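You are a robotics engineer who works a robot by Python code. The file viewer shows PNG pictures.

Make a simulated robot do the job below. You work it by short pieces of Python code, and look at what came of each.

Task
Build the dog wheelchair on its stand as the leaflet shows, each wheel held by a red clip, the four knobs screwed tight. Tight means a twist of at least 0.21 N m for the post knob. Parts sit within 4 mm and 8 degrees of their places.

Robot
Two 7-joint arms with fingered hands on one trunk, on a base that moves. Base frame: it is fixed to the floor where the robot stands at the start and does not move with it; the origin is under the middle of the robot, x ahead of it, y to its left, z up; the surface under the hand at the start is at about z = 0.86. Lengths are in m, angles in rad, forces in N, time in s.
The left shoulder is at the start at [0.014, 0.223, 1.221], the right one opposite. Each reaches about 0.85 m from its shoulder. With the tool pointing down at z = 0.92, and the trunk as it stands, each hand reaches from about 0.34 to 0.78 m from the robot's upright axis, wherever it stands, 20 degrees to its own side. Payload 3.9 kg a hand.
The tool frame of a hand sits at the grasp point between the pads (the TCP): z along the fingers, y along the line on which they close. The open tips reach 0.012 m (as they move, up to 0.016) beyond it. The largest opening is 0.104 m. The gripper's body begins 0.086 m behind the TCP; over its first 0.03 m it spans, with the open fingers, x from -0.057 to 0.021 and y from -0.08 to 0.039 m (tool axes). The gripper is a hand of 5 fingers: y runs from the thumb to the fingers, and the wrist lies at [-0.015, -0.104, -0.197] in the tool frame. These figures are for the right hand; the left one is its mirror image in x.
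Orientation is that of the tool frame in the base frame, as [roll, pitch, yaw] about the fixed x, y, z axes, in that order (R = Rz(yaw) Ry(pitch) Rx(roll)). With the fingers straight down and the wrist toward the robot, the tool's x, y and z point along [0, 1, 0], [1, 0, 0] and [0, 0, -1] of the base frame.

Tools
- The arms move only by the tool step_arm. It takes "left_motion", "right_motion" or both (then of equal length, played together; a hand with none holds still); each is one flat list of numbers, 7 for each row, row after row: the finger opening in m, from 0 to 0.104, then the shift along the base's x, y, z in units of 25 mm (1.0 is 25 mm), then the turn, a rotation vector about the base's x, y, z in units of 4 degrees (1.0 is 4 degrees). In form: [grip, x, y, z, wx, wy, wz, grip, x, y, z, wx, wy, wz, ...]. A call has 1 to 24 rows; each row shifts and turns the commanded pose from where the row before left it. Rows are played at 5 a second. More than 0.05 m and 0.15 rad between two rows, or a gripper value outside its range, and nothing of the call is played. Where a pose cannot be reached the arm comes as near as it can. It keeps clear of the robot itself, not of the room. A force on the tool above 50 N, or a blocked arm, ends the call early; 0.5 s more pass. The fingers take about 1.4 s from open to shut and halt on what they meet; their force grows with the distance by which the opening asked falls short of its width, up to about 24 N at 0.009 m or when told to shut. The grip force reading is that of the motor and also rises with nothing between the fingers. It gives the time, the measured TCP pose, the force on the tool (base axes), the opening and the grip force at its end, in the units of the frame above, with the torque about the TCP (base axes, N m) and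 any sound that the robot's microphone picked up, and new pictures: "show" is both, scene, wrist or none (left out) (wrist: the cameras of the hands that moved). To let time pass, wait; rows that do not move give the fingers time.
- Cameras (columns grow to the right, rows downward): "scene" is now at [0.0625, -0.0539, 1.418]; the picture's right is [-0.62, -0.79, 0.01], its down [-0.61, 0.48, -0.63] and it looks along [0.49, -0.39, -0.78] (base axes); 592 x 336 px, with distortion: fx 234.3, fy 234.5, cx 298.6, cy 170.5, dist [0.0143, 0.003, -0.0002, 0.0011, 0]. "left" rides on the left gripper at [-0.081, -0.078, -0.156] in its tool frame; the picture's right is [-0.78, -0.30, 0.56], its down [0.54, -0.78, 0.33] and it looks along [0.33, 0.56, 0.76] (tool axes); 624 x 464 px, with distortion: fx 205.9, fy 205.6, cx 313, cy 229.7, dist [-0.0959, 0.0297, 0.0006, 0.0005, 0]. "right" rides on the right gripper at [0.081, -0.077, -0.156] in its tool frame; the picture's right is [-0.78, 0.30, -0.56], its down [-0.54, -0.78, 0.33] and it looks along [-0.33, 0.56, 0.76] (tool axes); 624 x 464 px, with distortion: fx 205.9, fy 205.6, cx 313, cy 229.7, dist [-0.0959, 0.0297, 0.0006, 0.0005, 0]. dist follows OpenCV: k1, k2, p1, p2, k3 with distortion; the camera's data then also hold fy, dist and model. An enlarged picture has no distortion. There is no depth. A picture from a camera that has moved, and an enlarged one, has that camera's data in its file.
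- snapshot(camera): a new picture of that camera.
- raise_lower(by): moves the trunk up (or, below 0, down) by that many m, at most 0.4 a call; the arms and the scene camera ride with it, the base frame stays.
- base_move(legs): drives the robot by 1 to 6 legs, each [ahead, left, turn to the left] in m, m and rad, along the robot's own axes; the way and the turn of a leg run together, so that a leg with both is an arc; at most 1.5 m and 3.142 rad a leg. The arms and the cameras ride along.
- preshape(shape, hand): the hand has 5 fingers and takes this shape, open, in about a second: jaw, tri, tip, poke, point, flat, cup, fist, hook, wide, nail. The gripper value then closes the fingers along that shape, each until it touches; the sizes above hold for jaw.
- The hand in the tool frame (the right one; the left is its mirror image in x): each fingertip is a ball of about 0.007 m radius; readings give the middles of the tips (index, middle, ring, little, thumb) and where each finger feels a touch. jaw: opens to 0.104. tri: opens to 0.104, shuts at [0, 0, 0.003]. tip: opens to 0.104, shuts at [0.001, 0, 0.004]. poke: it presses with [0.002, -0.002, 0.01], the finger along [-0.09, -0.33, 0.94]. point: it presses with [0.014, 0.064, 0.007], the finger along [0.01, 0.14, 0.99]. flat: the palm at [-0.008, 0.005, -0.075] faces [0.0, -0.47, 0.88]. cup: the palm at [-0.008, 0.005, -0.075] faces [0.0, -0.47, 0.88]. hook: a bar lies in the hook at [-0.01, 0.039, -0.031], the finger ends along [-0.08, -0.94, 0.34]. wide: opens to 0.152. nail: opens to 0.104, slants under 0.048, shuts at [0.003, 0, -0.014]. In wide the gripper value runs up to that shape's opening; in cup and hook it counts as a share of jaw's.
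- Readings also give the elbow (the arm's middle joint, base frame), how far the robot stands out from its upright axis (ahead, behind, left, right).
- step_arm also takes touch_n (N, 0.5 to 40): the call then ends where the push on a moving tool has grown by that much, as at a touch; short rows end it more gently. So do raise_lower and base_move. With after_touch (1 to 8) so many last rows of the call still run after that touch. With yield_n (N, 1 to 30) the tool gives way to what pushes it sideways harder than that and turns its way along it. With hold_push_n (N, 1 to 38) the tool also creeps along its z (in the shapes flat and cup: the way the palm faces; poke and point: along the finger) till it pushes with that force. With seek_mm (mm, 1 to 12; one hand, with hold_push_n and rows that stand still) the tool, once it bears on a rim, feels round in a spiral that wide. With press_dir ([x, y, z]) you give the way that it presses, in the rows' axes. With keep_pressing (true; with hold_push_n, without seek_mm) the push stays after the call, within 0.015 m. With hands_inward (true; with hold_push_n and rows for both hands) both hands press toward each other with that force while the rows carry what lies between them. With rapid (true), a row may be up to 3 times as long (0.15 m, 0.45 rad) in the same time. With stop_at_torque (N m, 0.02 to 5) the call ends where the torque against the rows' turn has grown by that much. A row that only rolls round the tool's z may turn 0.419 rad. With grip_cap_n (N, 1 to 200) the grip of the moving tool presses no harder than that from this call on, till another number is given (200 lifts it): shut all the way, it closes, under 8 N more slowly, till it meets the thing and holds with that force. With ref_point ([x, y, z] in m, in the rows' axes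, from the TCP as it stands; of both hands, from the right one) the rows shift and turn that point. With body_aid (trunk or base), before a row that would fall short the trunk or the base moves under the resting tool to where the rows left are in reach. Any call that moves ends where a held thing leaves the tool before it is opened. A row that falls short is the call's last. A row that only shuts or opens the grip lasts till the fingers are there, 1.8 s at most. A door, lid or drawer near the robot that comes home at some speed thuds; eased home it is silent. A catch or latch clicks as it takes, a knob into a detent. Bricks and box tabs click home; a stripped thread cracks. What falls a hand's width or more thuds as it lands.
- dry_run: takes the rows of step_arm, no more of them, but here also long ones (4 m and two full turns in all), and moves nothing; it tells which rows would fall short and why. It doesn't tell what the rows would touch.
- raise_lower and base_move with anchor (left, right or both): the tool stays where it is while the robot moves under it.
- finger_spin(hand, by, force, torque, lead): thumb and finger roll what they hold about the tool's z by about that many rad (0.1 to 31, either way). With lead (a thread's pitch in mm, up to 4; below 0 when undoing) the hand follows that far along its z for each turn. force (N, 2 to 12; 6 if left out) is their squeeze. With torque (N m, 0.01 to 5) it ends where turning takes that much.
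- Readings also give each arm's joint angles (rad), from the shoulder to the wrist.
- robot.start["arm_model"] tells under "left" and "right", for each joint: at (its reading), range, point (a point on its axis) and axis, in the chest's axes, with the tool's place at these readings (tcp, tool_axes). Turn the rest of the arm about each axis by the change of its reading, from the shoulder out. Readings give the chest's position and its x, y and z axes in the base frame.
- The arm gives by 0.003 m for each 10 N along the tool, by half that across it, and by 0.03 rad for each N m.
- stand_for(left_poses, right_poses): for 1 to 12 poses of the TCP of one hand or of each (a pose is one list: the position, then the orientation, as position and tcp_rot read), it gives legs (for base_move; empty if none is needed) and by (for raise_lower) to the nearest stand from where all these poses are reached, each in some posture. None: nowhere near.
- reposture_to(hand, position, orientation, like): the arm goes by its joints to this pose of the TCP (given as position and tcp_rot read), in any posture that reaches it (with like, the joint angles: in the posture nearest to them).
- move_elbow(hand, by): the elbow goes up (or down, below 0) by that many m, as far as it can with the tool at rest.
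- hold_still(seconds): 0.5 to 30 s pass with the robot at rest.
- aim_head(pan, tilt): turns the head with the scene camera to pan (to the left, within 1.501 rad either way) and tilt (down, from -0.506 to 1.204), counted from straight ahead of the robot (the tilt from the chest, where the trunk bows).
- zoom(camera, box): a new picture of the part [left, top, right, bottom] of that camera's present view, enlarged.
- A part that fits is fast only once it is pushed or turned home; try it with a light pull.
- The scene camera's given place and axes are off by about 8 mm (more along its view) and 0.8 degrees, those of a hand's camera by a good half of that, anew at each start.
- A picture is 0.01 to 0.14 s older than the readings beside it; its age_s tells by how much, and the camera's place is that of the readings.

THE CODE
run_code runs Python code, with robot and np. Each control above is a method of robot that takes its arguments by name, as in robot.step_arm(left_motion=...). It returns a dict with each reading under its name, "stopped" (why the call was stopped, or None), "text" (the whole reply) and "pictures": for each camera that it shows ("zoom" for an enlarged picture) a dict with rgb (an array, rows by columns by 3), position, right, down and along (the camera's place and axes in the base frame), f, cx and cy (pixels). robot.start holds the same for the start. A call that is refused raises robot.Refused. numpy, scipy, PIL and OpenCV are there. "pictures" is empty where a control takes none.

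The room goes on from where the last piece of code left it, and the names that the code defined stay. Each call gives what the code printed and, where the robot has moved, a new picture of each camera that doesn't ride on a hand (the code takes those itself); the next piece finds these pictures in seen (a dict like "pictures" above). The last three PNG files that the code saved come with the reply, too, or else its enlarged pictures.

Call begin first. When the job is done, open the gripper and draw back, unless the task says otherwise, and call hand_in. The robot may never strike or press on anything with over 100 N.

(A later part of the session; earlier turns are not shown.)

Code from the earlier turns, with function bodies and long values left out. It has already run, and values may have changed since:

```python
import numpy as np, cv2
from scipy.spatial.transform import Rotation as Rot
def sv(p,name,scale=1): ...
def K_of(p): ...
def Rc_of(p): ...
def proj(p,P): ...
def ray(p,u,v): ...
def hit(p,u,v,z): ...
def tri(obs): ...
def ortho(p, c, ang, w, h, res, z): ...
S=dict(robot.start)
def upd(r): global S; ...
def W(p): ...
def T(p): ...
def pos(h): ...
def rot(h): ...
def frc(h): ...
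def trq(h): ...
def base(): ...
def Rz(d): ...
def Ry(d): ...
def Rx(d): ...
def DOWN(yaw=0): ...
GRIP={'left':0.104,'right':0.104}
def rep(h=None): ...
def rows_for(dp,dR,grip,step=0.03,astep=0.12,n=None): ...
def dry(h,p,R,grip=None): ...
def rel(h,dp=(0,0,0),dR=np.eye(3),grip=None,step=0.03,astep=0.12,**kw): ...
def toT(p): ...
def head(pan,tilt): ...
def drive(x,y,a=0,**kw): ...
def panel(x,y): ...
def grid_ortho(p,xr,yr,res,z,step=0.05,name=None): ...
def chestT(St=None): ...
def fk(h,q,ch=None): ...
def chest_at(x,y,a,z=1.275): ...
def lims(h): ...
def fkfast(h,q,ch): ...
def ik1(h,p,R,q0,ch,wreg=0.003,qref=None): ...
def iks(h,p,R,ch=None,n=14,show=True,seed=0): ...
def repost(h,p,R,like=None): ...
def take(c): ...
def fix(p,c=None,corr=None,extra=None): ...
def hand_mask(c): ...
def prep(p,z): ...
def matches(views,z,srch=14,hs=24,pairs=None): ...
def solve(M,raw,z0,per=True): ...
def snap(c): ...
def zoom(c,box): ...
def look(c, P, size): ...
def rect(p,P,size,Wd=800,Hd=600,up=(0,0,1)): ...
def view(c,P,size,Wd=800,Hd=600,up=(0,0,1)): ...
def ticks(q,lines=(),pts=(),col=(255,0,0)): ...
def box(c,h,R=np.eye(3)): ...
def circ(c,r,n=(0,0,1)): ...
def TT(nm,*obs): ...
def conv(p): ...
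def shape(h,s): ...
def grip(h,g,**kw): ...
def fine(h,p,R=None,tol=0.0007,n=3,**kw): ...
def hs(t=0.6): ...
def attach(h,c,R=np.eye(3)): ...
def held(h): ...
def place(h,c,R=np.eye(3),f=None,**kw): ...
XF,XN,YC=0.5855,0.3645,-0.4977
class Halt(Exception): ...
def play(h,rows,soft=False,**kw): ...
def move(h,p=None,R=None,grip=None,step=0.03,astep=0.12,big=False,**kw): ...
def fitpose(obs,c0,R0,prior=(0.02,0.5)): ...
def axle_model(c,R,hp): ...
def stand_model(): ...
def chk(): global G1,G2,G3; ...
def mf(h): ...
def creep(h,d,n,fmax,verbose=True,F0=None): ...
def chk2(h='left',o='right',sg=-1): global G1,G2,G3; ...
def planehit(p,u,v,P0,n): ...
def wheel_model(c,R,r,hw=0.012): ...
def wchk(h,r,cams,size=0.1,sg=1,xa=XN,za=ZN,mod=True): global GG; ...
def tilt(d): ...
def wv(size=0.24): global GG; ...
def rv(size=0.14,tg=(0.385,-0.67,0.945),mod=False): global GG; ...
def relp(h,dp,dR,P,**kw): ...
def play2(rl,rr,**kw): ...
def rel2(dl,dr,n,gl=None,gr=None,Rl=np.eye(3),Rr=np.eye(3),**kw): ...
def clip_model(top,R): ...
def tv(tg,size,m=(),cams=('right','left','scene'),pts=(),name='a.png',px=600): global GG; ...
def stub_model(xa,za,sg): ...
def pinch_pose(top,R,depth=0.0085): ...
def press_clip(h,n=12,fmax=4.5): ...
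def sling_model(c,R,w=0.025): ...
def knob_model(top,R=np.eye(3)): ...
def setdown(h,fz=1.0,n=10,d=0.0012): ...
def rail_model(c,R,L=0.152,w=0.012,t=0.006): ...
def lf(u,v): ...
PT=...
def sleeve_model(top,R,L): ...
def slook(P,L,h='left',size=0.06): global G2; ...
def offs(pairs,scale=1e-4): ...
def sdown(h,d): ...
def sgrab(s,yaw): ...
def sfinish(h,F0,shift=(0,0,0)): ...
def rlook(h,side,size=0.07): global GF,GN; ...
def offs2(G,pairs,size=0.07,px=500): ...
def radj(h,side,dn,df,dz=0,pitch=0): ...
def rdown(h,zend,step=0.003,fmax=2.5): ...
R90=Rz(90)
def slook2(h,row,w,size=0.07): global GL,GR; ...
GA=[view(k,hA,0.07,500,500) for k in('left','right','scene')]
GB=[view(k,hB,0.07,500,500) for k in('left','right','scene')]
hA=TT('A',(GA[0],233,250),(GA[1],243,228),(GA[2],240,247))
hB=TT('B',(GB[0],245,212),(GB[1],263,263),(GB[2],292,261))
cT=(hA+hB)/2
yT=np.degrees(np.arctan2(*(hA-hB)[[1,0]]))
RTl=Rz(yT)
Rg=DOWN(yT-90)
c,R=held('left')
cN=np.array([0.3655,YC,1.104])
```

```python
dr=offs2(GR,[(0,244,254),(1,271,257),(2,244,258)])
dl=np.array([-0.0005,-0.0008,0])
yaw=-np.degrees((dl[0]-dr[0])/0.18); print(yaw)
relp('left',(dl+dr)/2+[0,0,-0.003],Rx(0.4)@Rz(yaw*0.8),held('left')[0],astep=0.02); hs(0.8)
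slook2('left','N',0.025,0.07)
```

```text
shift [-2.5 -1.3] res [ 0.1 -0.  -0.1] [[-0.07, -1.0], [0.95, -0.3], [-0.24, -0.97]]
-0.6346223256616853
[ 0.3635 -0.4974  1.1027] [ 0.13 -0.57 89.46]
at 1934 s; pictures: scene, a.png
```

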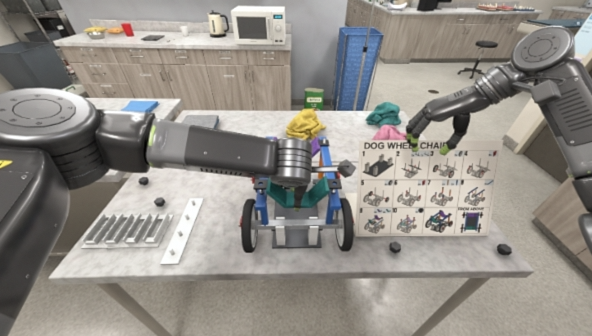

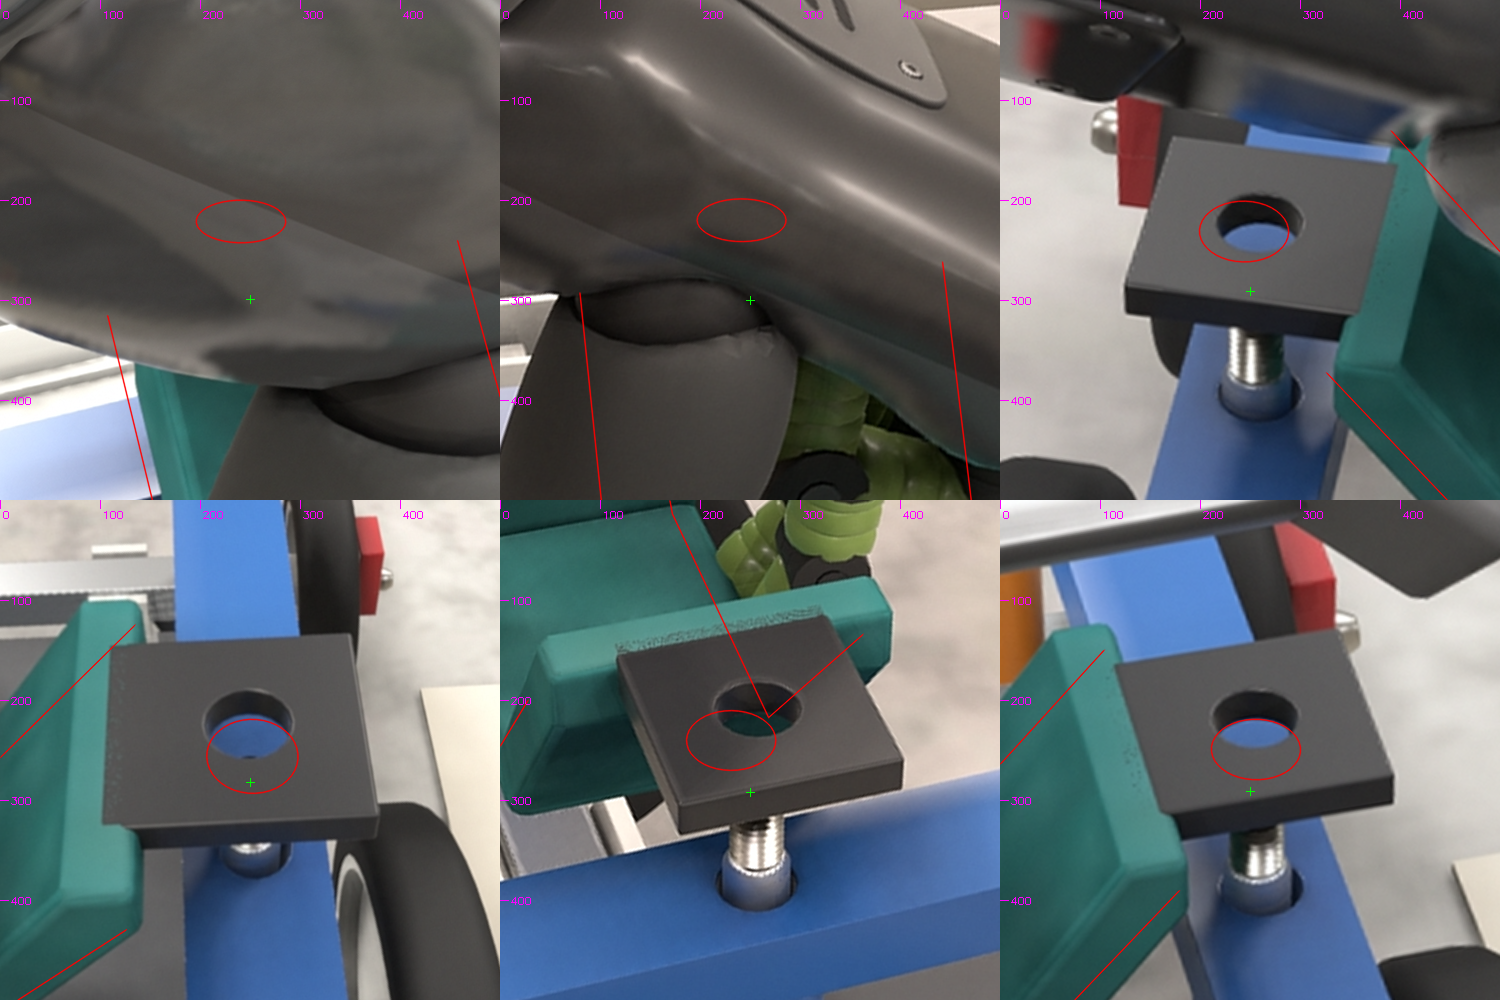

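```python
rdown('left',1.075,fmax=1.8)
slook2('left','N',0.025,0.07)
```

```text
F0 [-0.2  0.1 -0.7]
[ 0.3639 -0.4986  1.1001] [0.4 0.2 0.2] [ 0.03  0.   -0.01] 
[ 0.364  -0.4997  1.0979] [ 0.6 -0.   0.2] [-0.02 -0.01  0.03] 
[ 0.3655 -0.4984  1.0935] [ 0.3 -0.3 -0.1] [-0.06 -0.02  0.01] 
[ 0.3645 -0.4988  1.0897] [ 0.1 -0.2  0.3] [-0.02 -0.04  0.02] 
[ 0.3655 -0.4973  1.0876] [-0.1 -0.2  0.2] [-0.01 -0.04 -0.01] 
[ 0.3638 -0.4975  1.0844] [0.3 0.  0.2] [0.01 0.   0.  ] 
[ 0.3632 -0.4971  1.0819] [ 0.  -0.1  0.4] [ 0.04 -0.02  0.  ] 
[ 0.3647 -0.4981  1.0803] [-0.3  0.4  0.9] [ 0.03 -0.02  0.02] 
[ 0.3659 -0.4987  1.0771] [-0.2  0.3  2.3] [ 0.04 -0.03  0.04] 
[ 0.3659 -0.4987  1.0771] [ 0.   -0.57 89.46]
at 1943 s; pictures: scene, a.png
```

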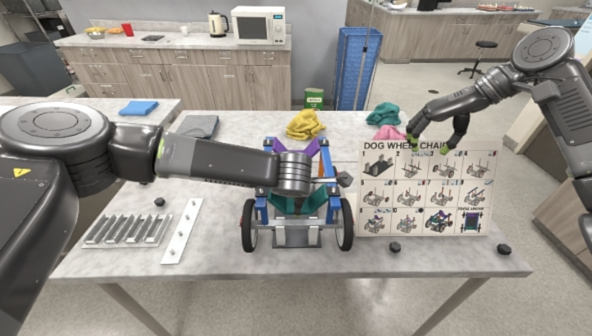

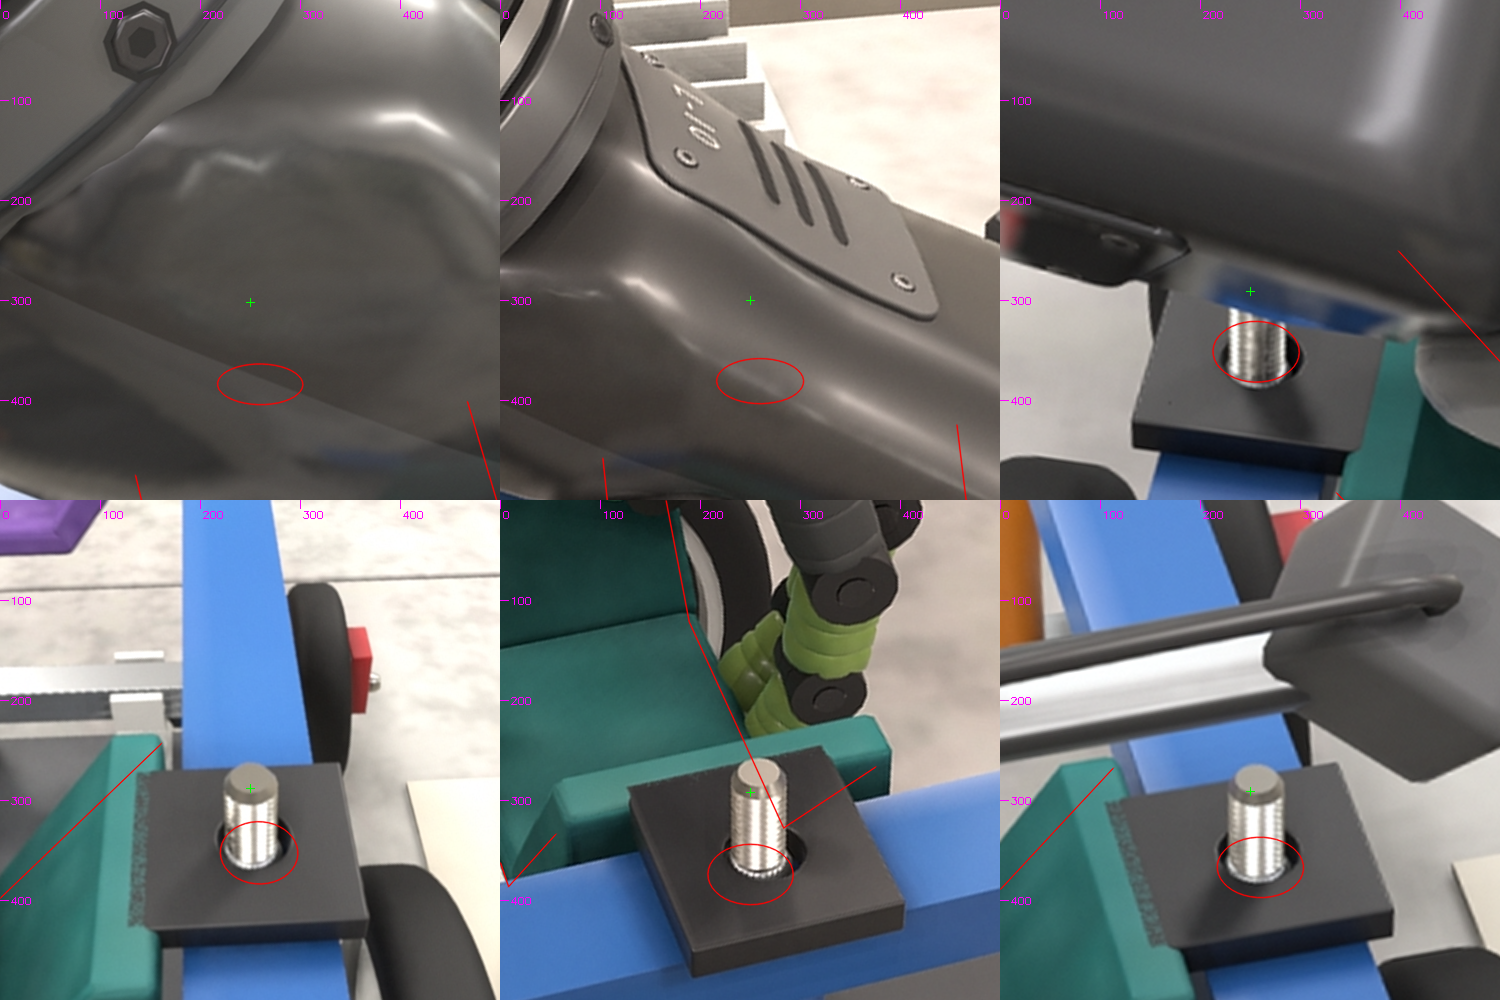

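```python
rel('left',[0,0,0.001]); grip('left',0.066); hs(0.5); print(mf('left'))
rel('left',[0,0,0.04],step=0.012); rel('left',[0,0,0.08],step=0.025)
move('left',[0.36,-0.25,1.17],DOWN(-45),grip=0.05)
move('right',[0.30,-0.68,1.20],DOWN(70)); hs(0.5)
sv(view('scene',[0.47,YC,1.0],0.45,1200,900),'b.png')
drive(0.0,-0.25,0)
move('left',[0.53,0.02,1.0],DOWN(-60)); p=head(0.45,0.8); hs(0.6)
K1=np.array([0.52,-0.02,0.8828]); K2=np.array([0.625,0.085,0.8828])
GA=[view(k,K1,0.07,500,500) for k in('left','right','scene')]
GB=[view(k,K2,0.07,500,500) for k in('left','right','scene')]
sv(np.vstack([np.hstack([ticks(g,knob_model(K1)) for g in GA]),np.hstack([ticks(g,knob_model(K2)) for g in GB])]),'a.png'); rep(); print(S['left_joint angles'])
```

```text
[-0.20302049 -0.05729468 -0.25      ]
base [-0.004 -0.255 -0.015] None
left p [0.5299 0.019  1.0018] y [ 0.506 -0.862  0.002] z [ 0.002 -0.001 -1.   ] F [ 0.3  0.2 -0.4] M [-0.02 -0.01  0.01] gap 0.0494 gf 0.0 el [0.21 0.23 1.25]
right p [ 0.4267 -0.4588  1.1986] y [ 0.344  0.939 -0.002] z [-0.002 -0.001 -1.   ] F [-0.1  0.1  0.3] M [ 0.   -0.01  0.03] gap 0.044 gf 0.1 el [ 0.22 -0.72  1.21]
{'left_mean force': [0.09, -0.12, -0.25], 'right_mean force': [-0.14, -0.07, 0.15]}
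[1.456, 0.976, -1.649, 1.4, 1.991, -0.881, -0.801]
at 1959 s; pictures: scene, b.png, a.png
```

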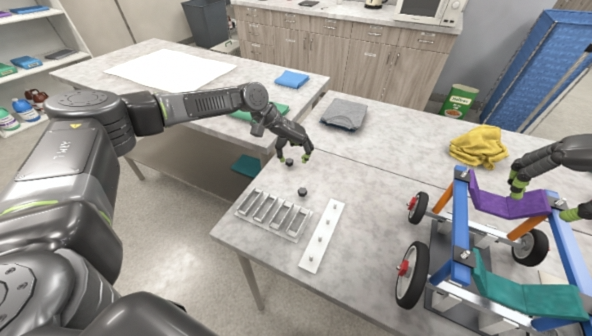

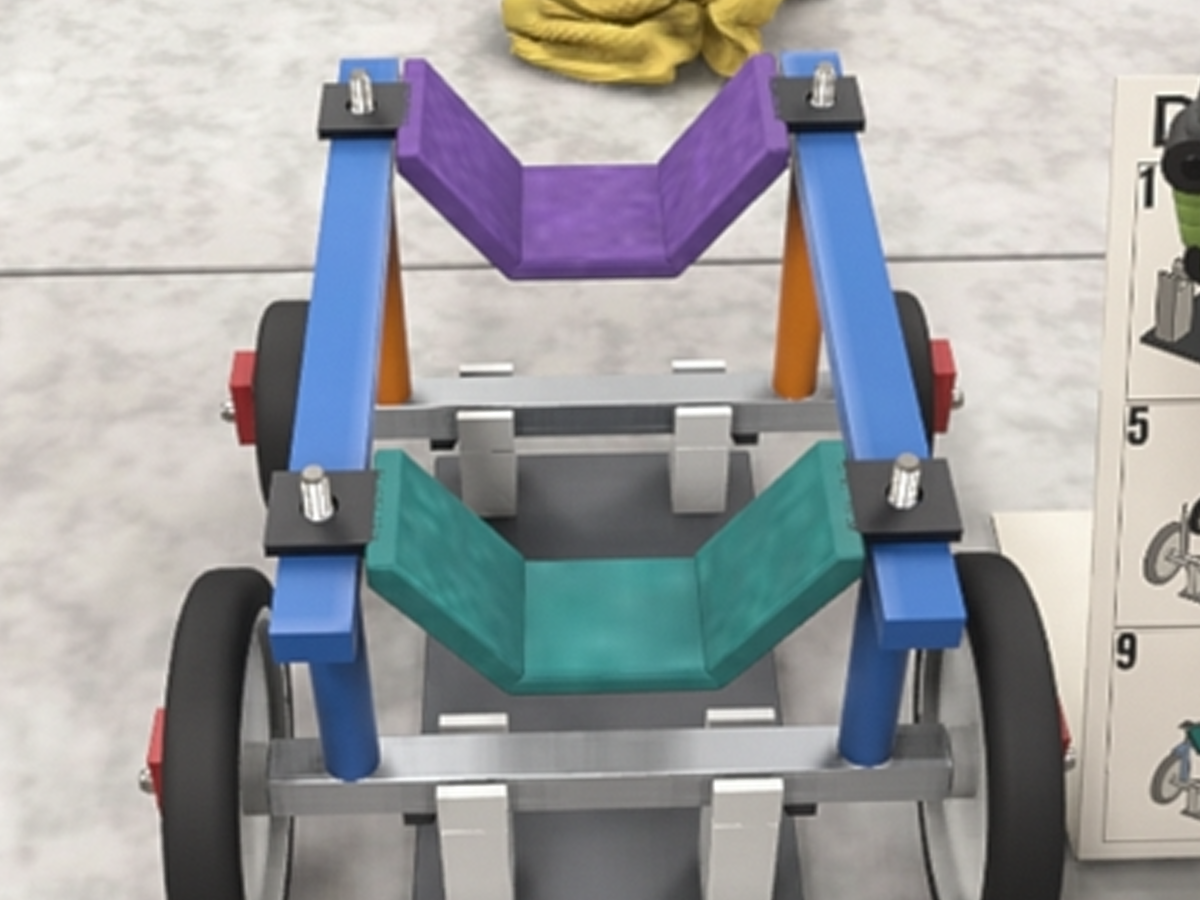

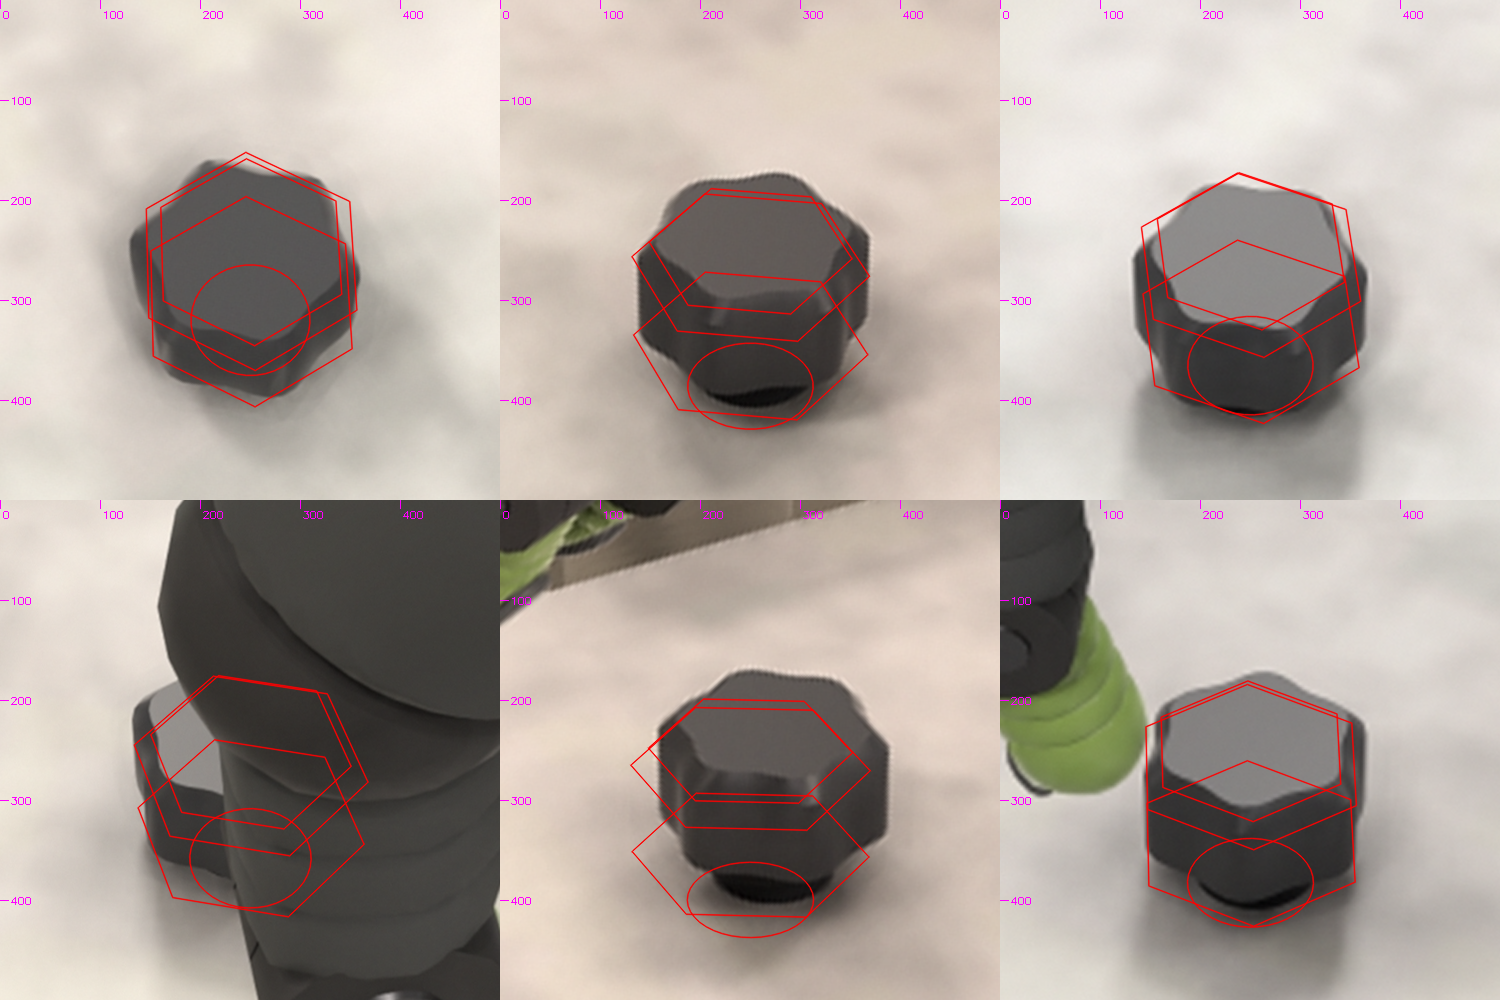

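```python
def kfit(g,uv,z=0.8828):
    P=np.array([hit(g,u,v,z) for u,v in uv]); c=P.mean(0)
    a=np.arctan2(P[:,1]-c[1],P[:,0]-c[0]); ph=np.degrees(np.angle(np.exp(6j*a).sum()))/6
    yaw=(ph-30+30)%60-30
    print('centre',c.round(4),'flat yaw',round(yaw,1),'r',np.linalg.norm(P-c,axis=1).round(4)); return c,yaw
K1,y1=kfit(GA[0],[(212,166),(312,184),(343,270),(275,338),(174,322),(146,240)])
kfit(GA[2],[(213,188),(308,198),(347,262),(290,325),(190,317),(153,250)])
K2,y2=kfit(GB[2],[(270,174),(348,212),(335,277),(243,304),(166,267),(180,203)])
def near_yaw(y,want): return y+60*round((want-y)/60)
def kapproach(h,K,yaw):
    R=DOWN(yaw)
    move(h,K+[0,0,0.07],R,grip=0.046)
    fine(h,K+[0,0,0.012],R,step=0.015); hs(0.6)
    tips=[pos(h)+rot(h)@np.array(S[h+'_fingertips'][i]) for i in(0,1,4)]
    tv(K,0.08,knob_model(K,Rz(yaw)),cams=(h,'scene'),pts=tips+[K]); rep(h); print(S[h+'_joint angles'])
yk=near_yaw(y1,-35); print(yk)
kapproach('left',K1,yk)
```

```text
centre [ 0.5202 -0.0191  0.8828] flat yaw 16.6 r [0.0142 0.0144 0.0141 0.0135 0.0142 0.0138]
centre [ 0.519  -0.0205  0.8828] flat yaw 17.4 r [0.0135 0.0134 0.0136 0.0135 0.0137 0.0137]
centre [0.6274 0.0852 0.8828] flat yaw -7.9 r [0.0136 0.014  0.0133 0.0132 0.0139 0.0132]
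-43.39203243427928
left p [ 0.5206 -0.0188  0.895 ] y [ 0.726 -0.688  0.003] z [ 0.003 -0.001 -1.   ] F [-0.4  1.5  0.5] M [0.02 0.01 0.01] gap 0.0466 gf 0.0 el [0.22 0.21 1.23]
{'left_mean force': [0.06, -0.15, -0.34], 'right_mean force': [-0.28, -0.07, -0.01]}
[1.344, 0.904, -1.829, 1.489, 1.604, -0.485, -0.229]
at 1963 s; pictures: scene, a.png
```

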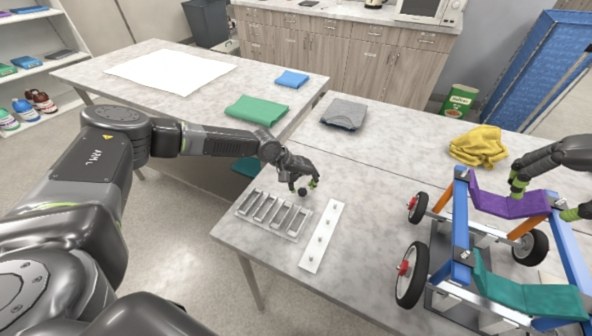

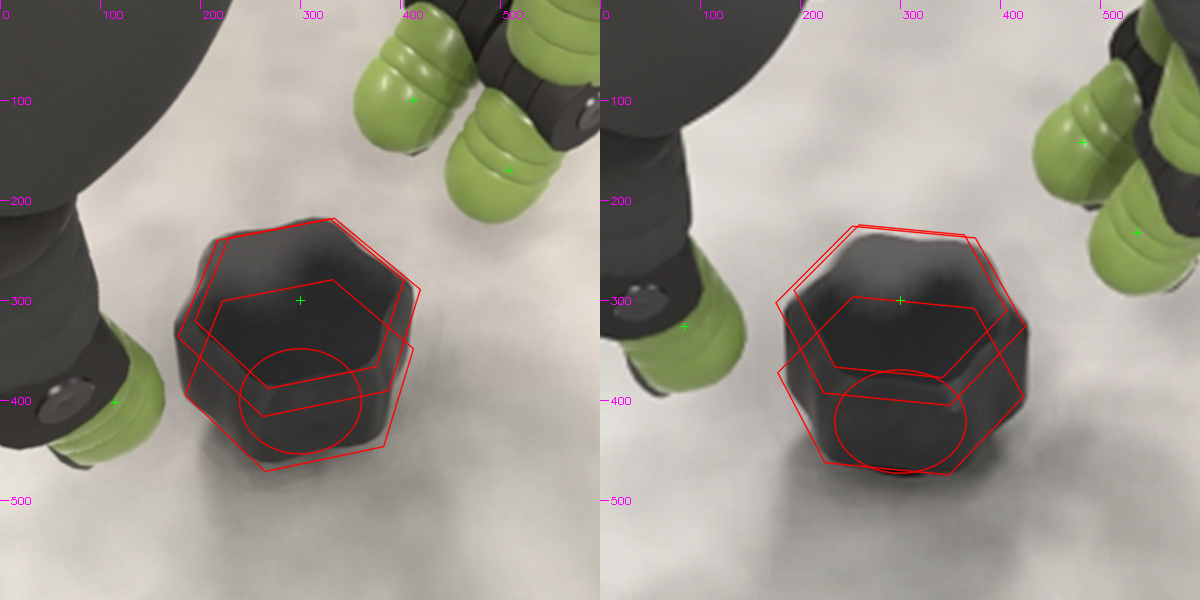

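```python
def kgrab(h,K,yaw):
    fine(h,K+[0,0,-0.0045],DOWN(yaw),step=0.008); hs(0.5)
    grip(h,0.015,grip_cap_n=8); hs(0.6); print(pos(h).round(4),S[h+'_finger_gap'],S[h+'_grasp_force'],S.get(h+'_touch'))
    attach(h,K,Rz(yaw))
    rel(h,[0,0,0.03],step=0.01); hs(0.5); print(S[h+'_finger_gap'],S[h+'_grasp_force'],S.get(h+'_touch'))
kgrab('left',K1,yk)
move('left',[0.52,-0.06,1.16],DOWN(yk),step=0.025)
drive(0.0,-0.48,0)
move('right',[0.55,-0.70,1.19],DOWN(55))
def kover(h,P,yaw,gap=0.006):
    place(h,P+[0,0,0.06],Rz(yaw),step=0.025,astep=0.08)
    place(h,P+[0,0,0.0238+gap],Rz(yaw),f=fine,step=0.01); hs(0.8)
def klook(h,P,size=0.06,mod=True):
    c,R=held(h); tv(P+[0,0,0.008],size,knob_model(c,R) if mod else [],cams=('left','right','scene'),pts=[P]); print(c.round(4),[g['right'][:2].round(2) for g in GG])
kover('left',PT['FL'],-30)
p=head(0.1,0.62); hs(0.5)
klook('left',PT['FL']); rep(); print(S['left_joint angles'])
```

```text
[ 0.5207 -0.0175  0.8792] 0.0251 8.2 [[-0.0082, 0.016, 0.0037], [0.0075, 0.0146, 0.0045], None, None, [-0.0014, -0.0145, 0.0031]]
0.0251 8.1 [[-0.0083, 0.0143, 0.0037], [0.0072, 0.015, 0.0034], None, None, [-0.0005, -0.0148, 0.0031]]
base [ 0.001 -0.475  0.001] None
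[ 0.585  -0.4079  1.1193] [array([ 0.29, -0.96]), array([ 0.9 , -0.44]), array([ 0.12, -0.99])]
left p [ 0.5851 -0.4063  1.1157] y [ 0.866 -0.5   -0.001] z [-0.001 -0.001 -1.   ] F [-1.   0.  -0.4] M [-0.01  0.01  0.01] gap 0.024 gf 8.2 el [ 0.3  -0.11  1.34]
right p [ 0.5524 -0.7011  1.1896] y [0.574 0.819 0.   ] z [ 0.003 -0.001 -1.   ] F [ 0.5 -1.   0.6] M [-0.01  0.03  0.01] gap 0.044 gf 0.0 el [ 0.27 -0.9   1.22]
{'left_mean force': [-0.19, -0.05, -0.32], 'left_touch': [[-0.0084, 0.0154, 0.0034], [0.0073, 0.0142, 0.004], None, None, [-0.0014, -0.015, 0.0029]], 'right_mean force': [0.27, -0.29, -0.16]}
[1.782, 0.504, -1.784, 1.456, 1.464, -0.901, 0.517]
at 1985 s; pictures: scene, a.png
```

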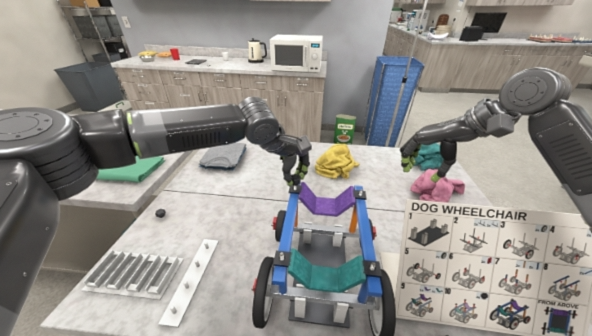

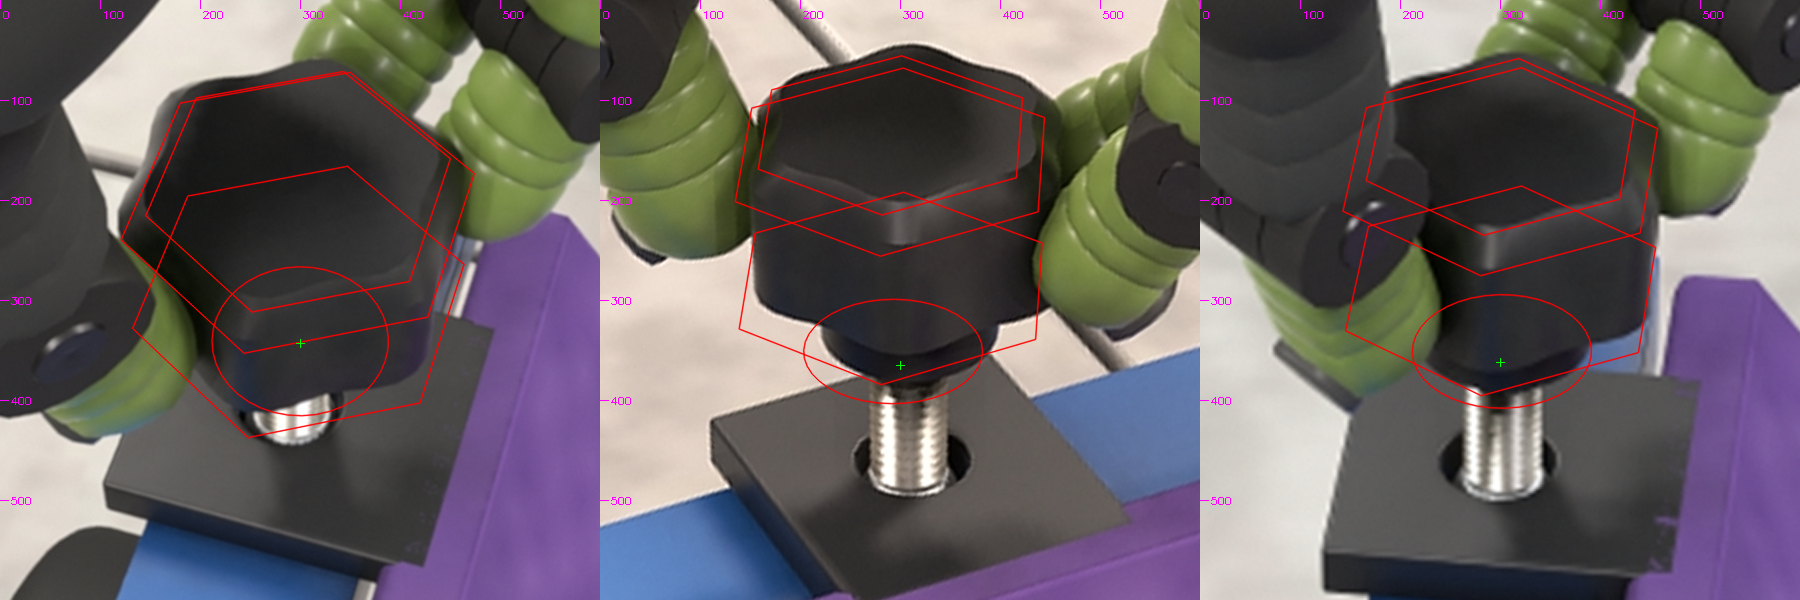

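```python
def kseat(h,fmax=1.5):
    hs(0.6); F0=mf(h).copy()
    for i in range(16):
        r=play(h,rows_for(np.array([0,0,-0.0012]),np.eye(3),GRIP[h],n=1)+[[GRIP[h],0,0,0,0,0,0]]*3)
        F=mf(h)-F0; print(held(h)[0].round(4),F.round(1),trq(h).round(2),r.get('heard',''))
        if F[2]>fmax: break
    return F0
F0=kseat('left')
klook('left',PT['FL'],mod=False)
```

```text
[ 0.5861 -0.4091  1.1196] [-0.1 -0.1  0.5] [-0.02  0.02 -0.01] 
[ 0.5855 -0.4061  1.1169] [-0.2 -0.3  0.4] [0.01 0.   0.02] 
[ 0.5858 -0.4071  1.1155] [-0.1  0.   0.2] [ 0.02 -0.02  0.01] 
[ 0.5856 -0.4076  1.115 ] [-0.3 -0.1  0.2] [0.   0.02 0.  ] 
[ 0.5866 -0.4073  1.1137] [-0.2 -0.3  0.3] [0.   0.   0.03] 
[ 0.5849 -0.4078  1.1128] [-0.  -0.2 -0. ] [0.01 0.01 0.01] 
[ 0.5868 -0.4077  1.1118] [-0.4  0.   0.2] [ 0.04 -0.01  0.02] 
[ 0.5858 -0.4067  1.1092] [-0.   0.1  0.3] [0.01 0.03 0.  ] 
[ 0.5863 -0.4081  1.1077] [-0.   0.1  0.2] [ 0.02 -0.    0.02] 
[ 0.5863 -0.4081  1.1082] [-0.   0.1  0.6] [-0.01  0.06  0.02] 
[ 0.5849 -0.4074  1.1078] [-1.1 -0.3  0.6] [-0.01  0.02  0.01] 
[ 0.5851 -0.4077  1.1074] [-1.2  0.8  2.4] [-0.03  0.04 -0.02] 
[ 0.5851 -0.4077  1.1074] [array([ 0.28, -0.96]), array([ 0.9 , -0.44]), array([ 0.12, -0.99])]
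at 1997 s; pictures: scene, a.png
```

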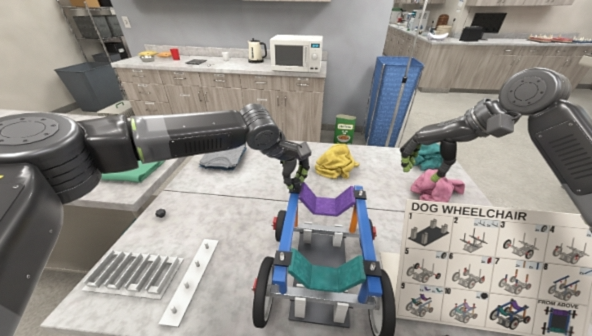

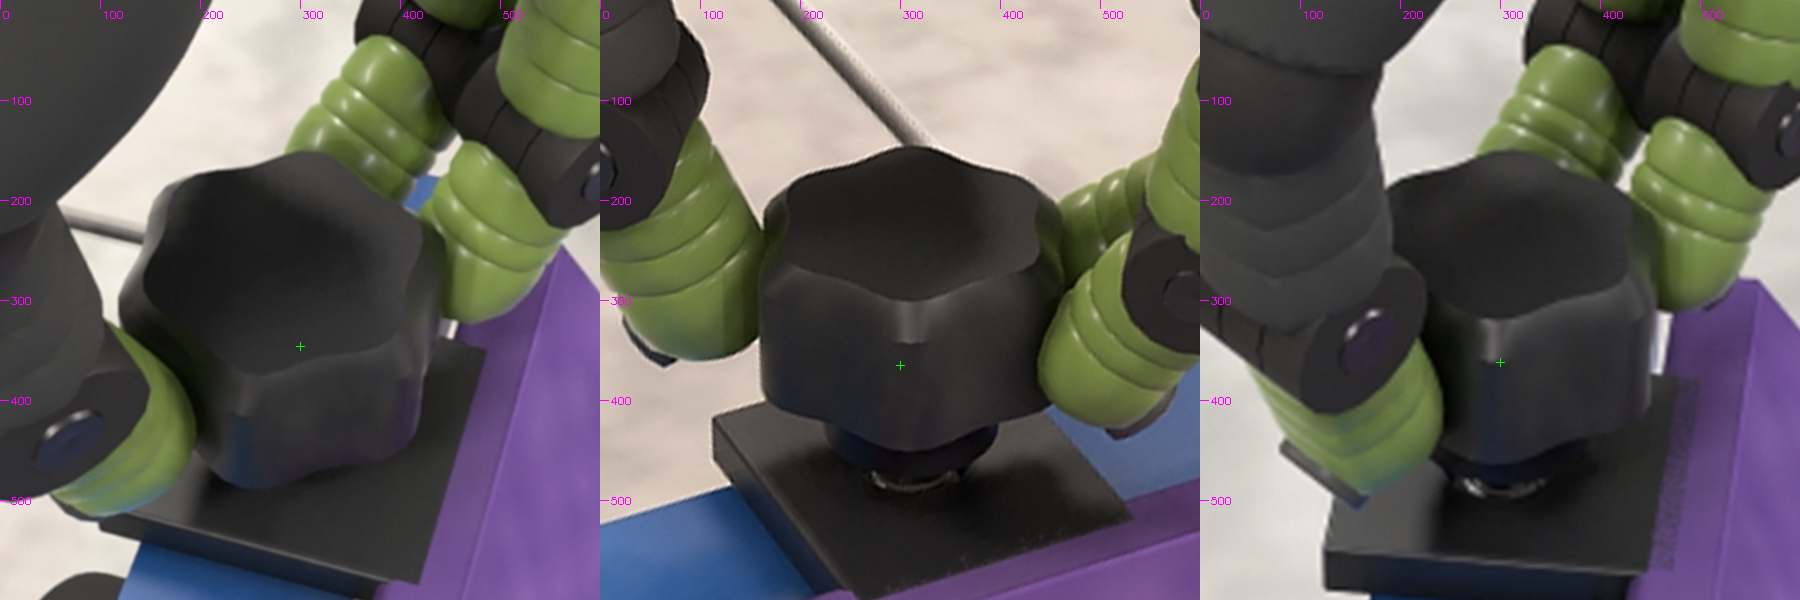

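```python
def wturn(h,deg,P,lead=1.25,astep=0.12,**kw):
    rv=np.array([0,0,-np.radians(deg)])
    n=max(1,int(np.ceil(abs(np.radians(deg))/astep)))
    rows=rows_for(np.array([0,0,-lead*1e-3*deg/360]),Rot.from_rotvec(rv).as_matrix(),GRIP[h],n=n)+[[GRIP[h],0,0,0,0,0,0]]*3
    r=play(h,rows,**kw)
    R=rot(h); print(pos(h).round(4),'yaw',round(np.degrees(np.arctan2(R[1,1],R[0,1])),1),'F',(mf(h) if h+'_mean force' in r else frc(h)).round(1),'M',trq(h).round(2),r['stopped'],r.get('heard',''),'gf',S[h+'_grasp_force'])
    return r
for i in range(3): wturn('left',22,PT['FL'])
print(S['left_joint angles']); klook('left',PT['FL'],mod=False)
```

```text
[ 0.5849 -0.4061  1.1039] yaw -52.1 F [0.6 0.6 1.4] M [ 0.   -0.01  0.05] None  gf 7.8
[ 0.5857 -0.4051  1.1026] yaw -74.4 F [-0.6 -0.6  2.8] M [-0.03 -0.01  0.05] None  gf 7.3
[ 0.5861 -0.4063  1.102 ] yaw -96.2 F [ 0.9 -1.4  2.4] M [-0.01 -0.03  0.01] None  gf 8.5
[1.557, 0.281, -1.429, 0.764, 2.065, -1.419, -1.222]
[ 0.5846 -0.4069  1.1056] [array([-0.76, -0.65]), array([ 0.9 , -0.44]), array([ 0.12, -0.99])]
at 2001 s; pictures: scene, a.png
```

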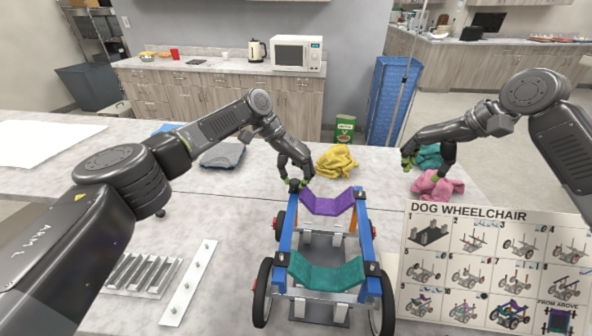

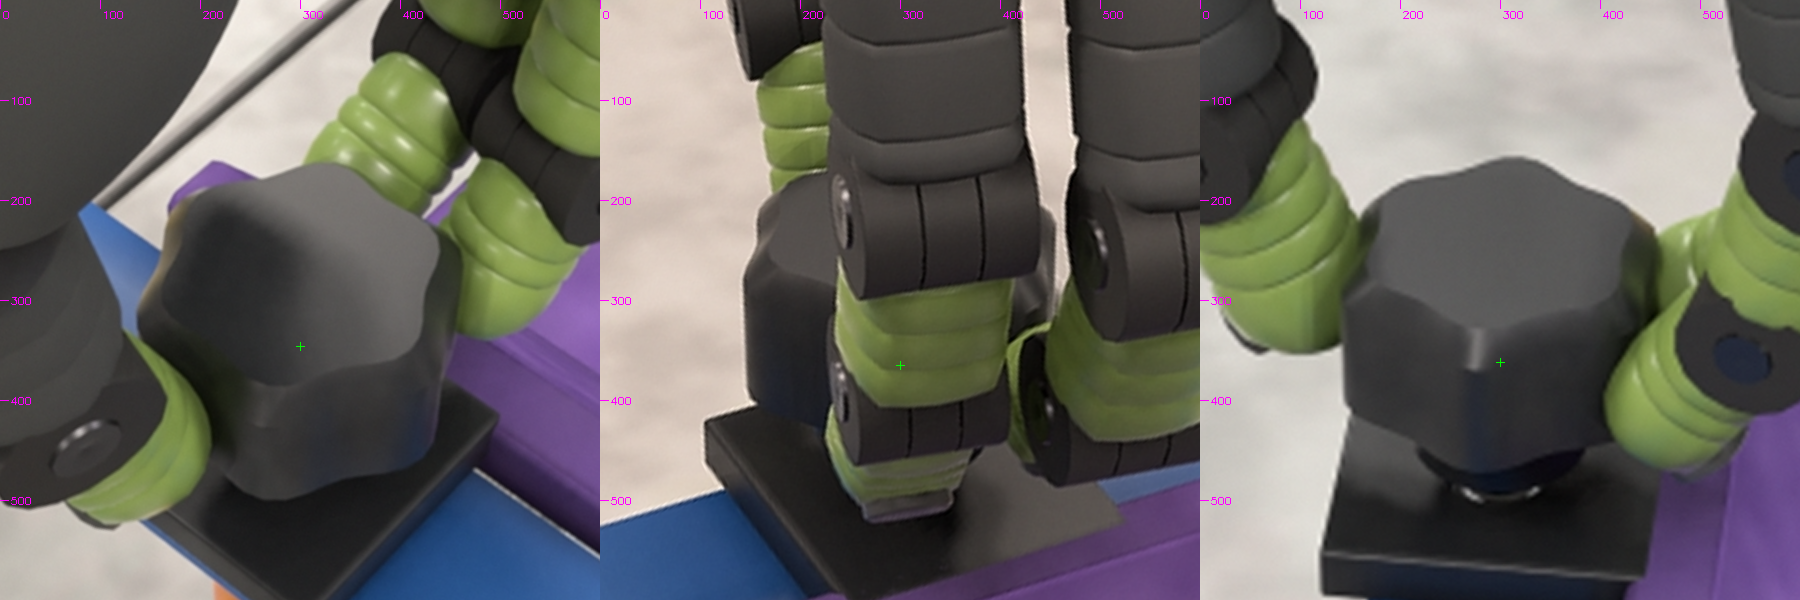

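```python
grip('left',0.046); hs(0.5)
rel('left',[0,0,0.035],step=0.015)
move('left',pos('left'),DOWN(-36))
shape('left','tip'); grip('left',0.044,grip_cap_n=200)
KC=np.array([0.5857,-0.4068,1.1028])
fine('left',KC,DOWN(-36),step=0.012); hs(0.6)
def klook2(P,size=0.06,name='a.png'):
    tv(P+[0,0,0.004],size,cams=('left','right','scene'),pts=[P],name=name)
klook2(PT['FL'],name='b.png')
r=upd(robot.finger_spin(hand='left',by=4.0,force=6,torque=0.15,lead=1.25))
print(r['text'])
klook2(PT['FL'])
```

```text
clock: 2031.3
left_position: [0.3977, -0.5921, 1.1047]
left_tcp_rot: [-3.14, 0.002, 0.577]
left_force: [-0.7, 0.5, 0.0]
left_mean force: [-0.54, 0.58, 0.01]
left_ft_torque: [0.0, 0.02, -0.02]
left_finger_gap: 0.0347
left_grasp_force: 0.0
left_shape: tip
left_fingertips: [[0.0005, 0.025, 0.0034], [0.009, -0.0027, -0.0506], [0.0253, -0.0055, -0.0585], [0.036, -0.0065, -0.0653], [0.0015, -0.0256, 0.0029]]
left_joint angles: [1.758, 0.508, -1.789, 1.429, 1.536, -0.852, 0.36]
left_elbow: [0.2424, -0.2129, 1.3302]
right_position: [0.2611, -0.853, 1.1897]
right_tcp_rot: [-3.142, 0.003, 2.16]
right_force: [-0.3, 0.2, 0.5]
right_mean force: [0.01, -0.02, -0.1]
right_ft_torque: [-0.03, -0.02, 0.0]
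right_finger_gap: 0.044
right_grasp_force: 0.1
right_shape: jaw
right_fingertips: [[0.0074, 0.0287, 0.0041], [-0.0109, 0.0294, 0.0034], [-0.0268, 0.0298, -0.0001], [-0.0424, 0.0301, -0.0113], [-0.0004, -0.0301, 0.0033]]
right_joint angles: [1.297, 0.684, -0.71, 1.391, 1.447, -1.581, -0.386]
right_elbow: [-0.0762, -0.9308, 1.2225]
trunk travel left (down, up): [-0.392, -0.001]
robot x, y, heading: [-0.1711, -0.4435, -0.369]
stands out: [0.639, 0.297, 0.439, 0.499]
chest position: [-0.1956, -0.4366, 1.2793]
chest axes: [[0.9323, -0.3616, -0.0025], [0.3616, 0.9323, 0.0006], [0.0021, -0.0014, 1.0]]
head pan, tilt: [0.101, 0.62]
fingers rolled: 3.997
strokes: 8
at 2031 s; pictures: scene, b.png, a.png
```

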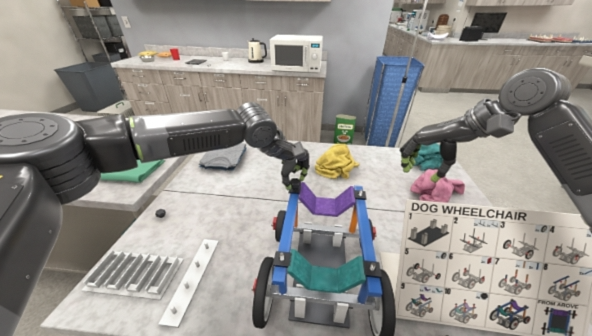

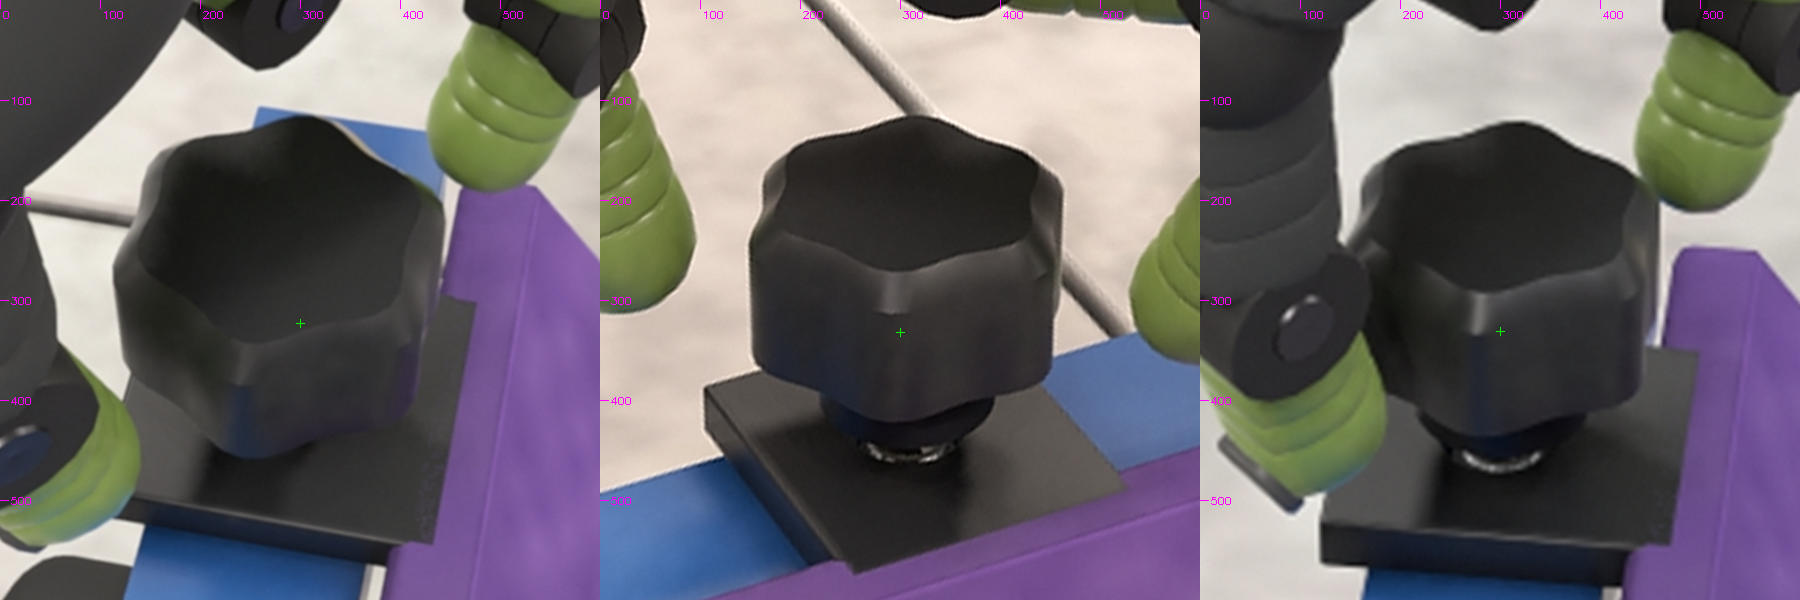

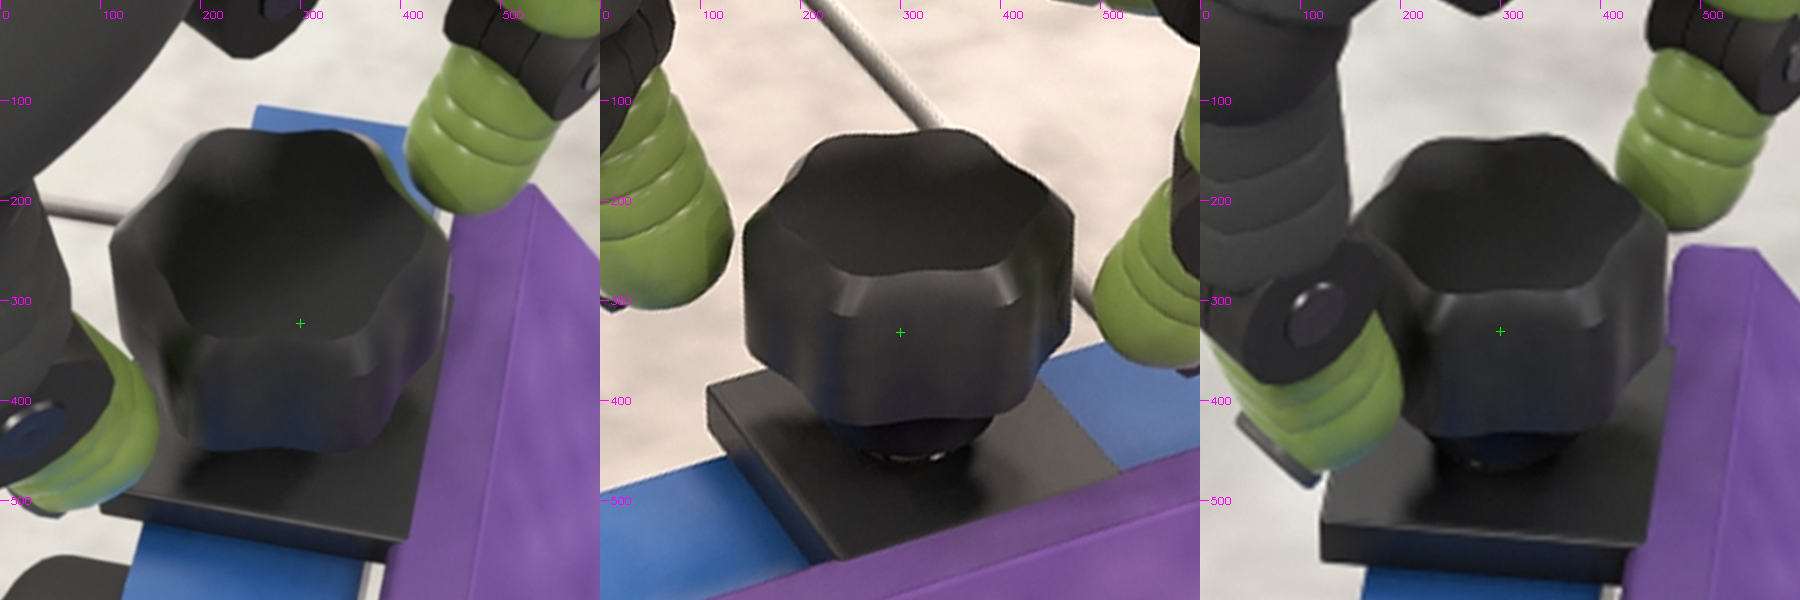

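```python
def spin(h,by,torque=0.15,force=6,lead=1.5):
    r=upd(robot.finger_spin(hand=h,by=by,force=force,torque=torque,lead=lead))
    known=set(robot.start.keys())
    print(pos(h).round(4),{k:v for k,v in r.items() if k not in known and 'mean force' not in k and 'touch' not in k}, r['stopped'], trq(h).round(2)); return r
rel('left',[0,0,-0.0015])
spin('left',14)
klook2(PT['FL'])
```

```text
[ 0.5859 -0.4083  1.0989] {'fingers rolled': 13.875, 'strokes': 22} the twist at the wrist rose to the torque asked for [-0.01 -0.    0.01]
at 2091 s; pictures: scene, a.png
```

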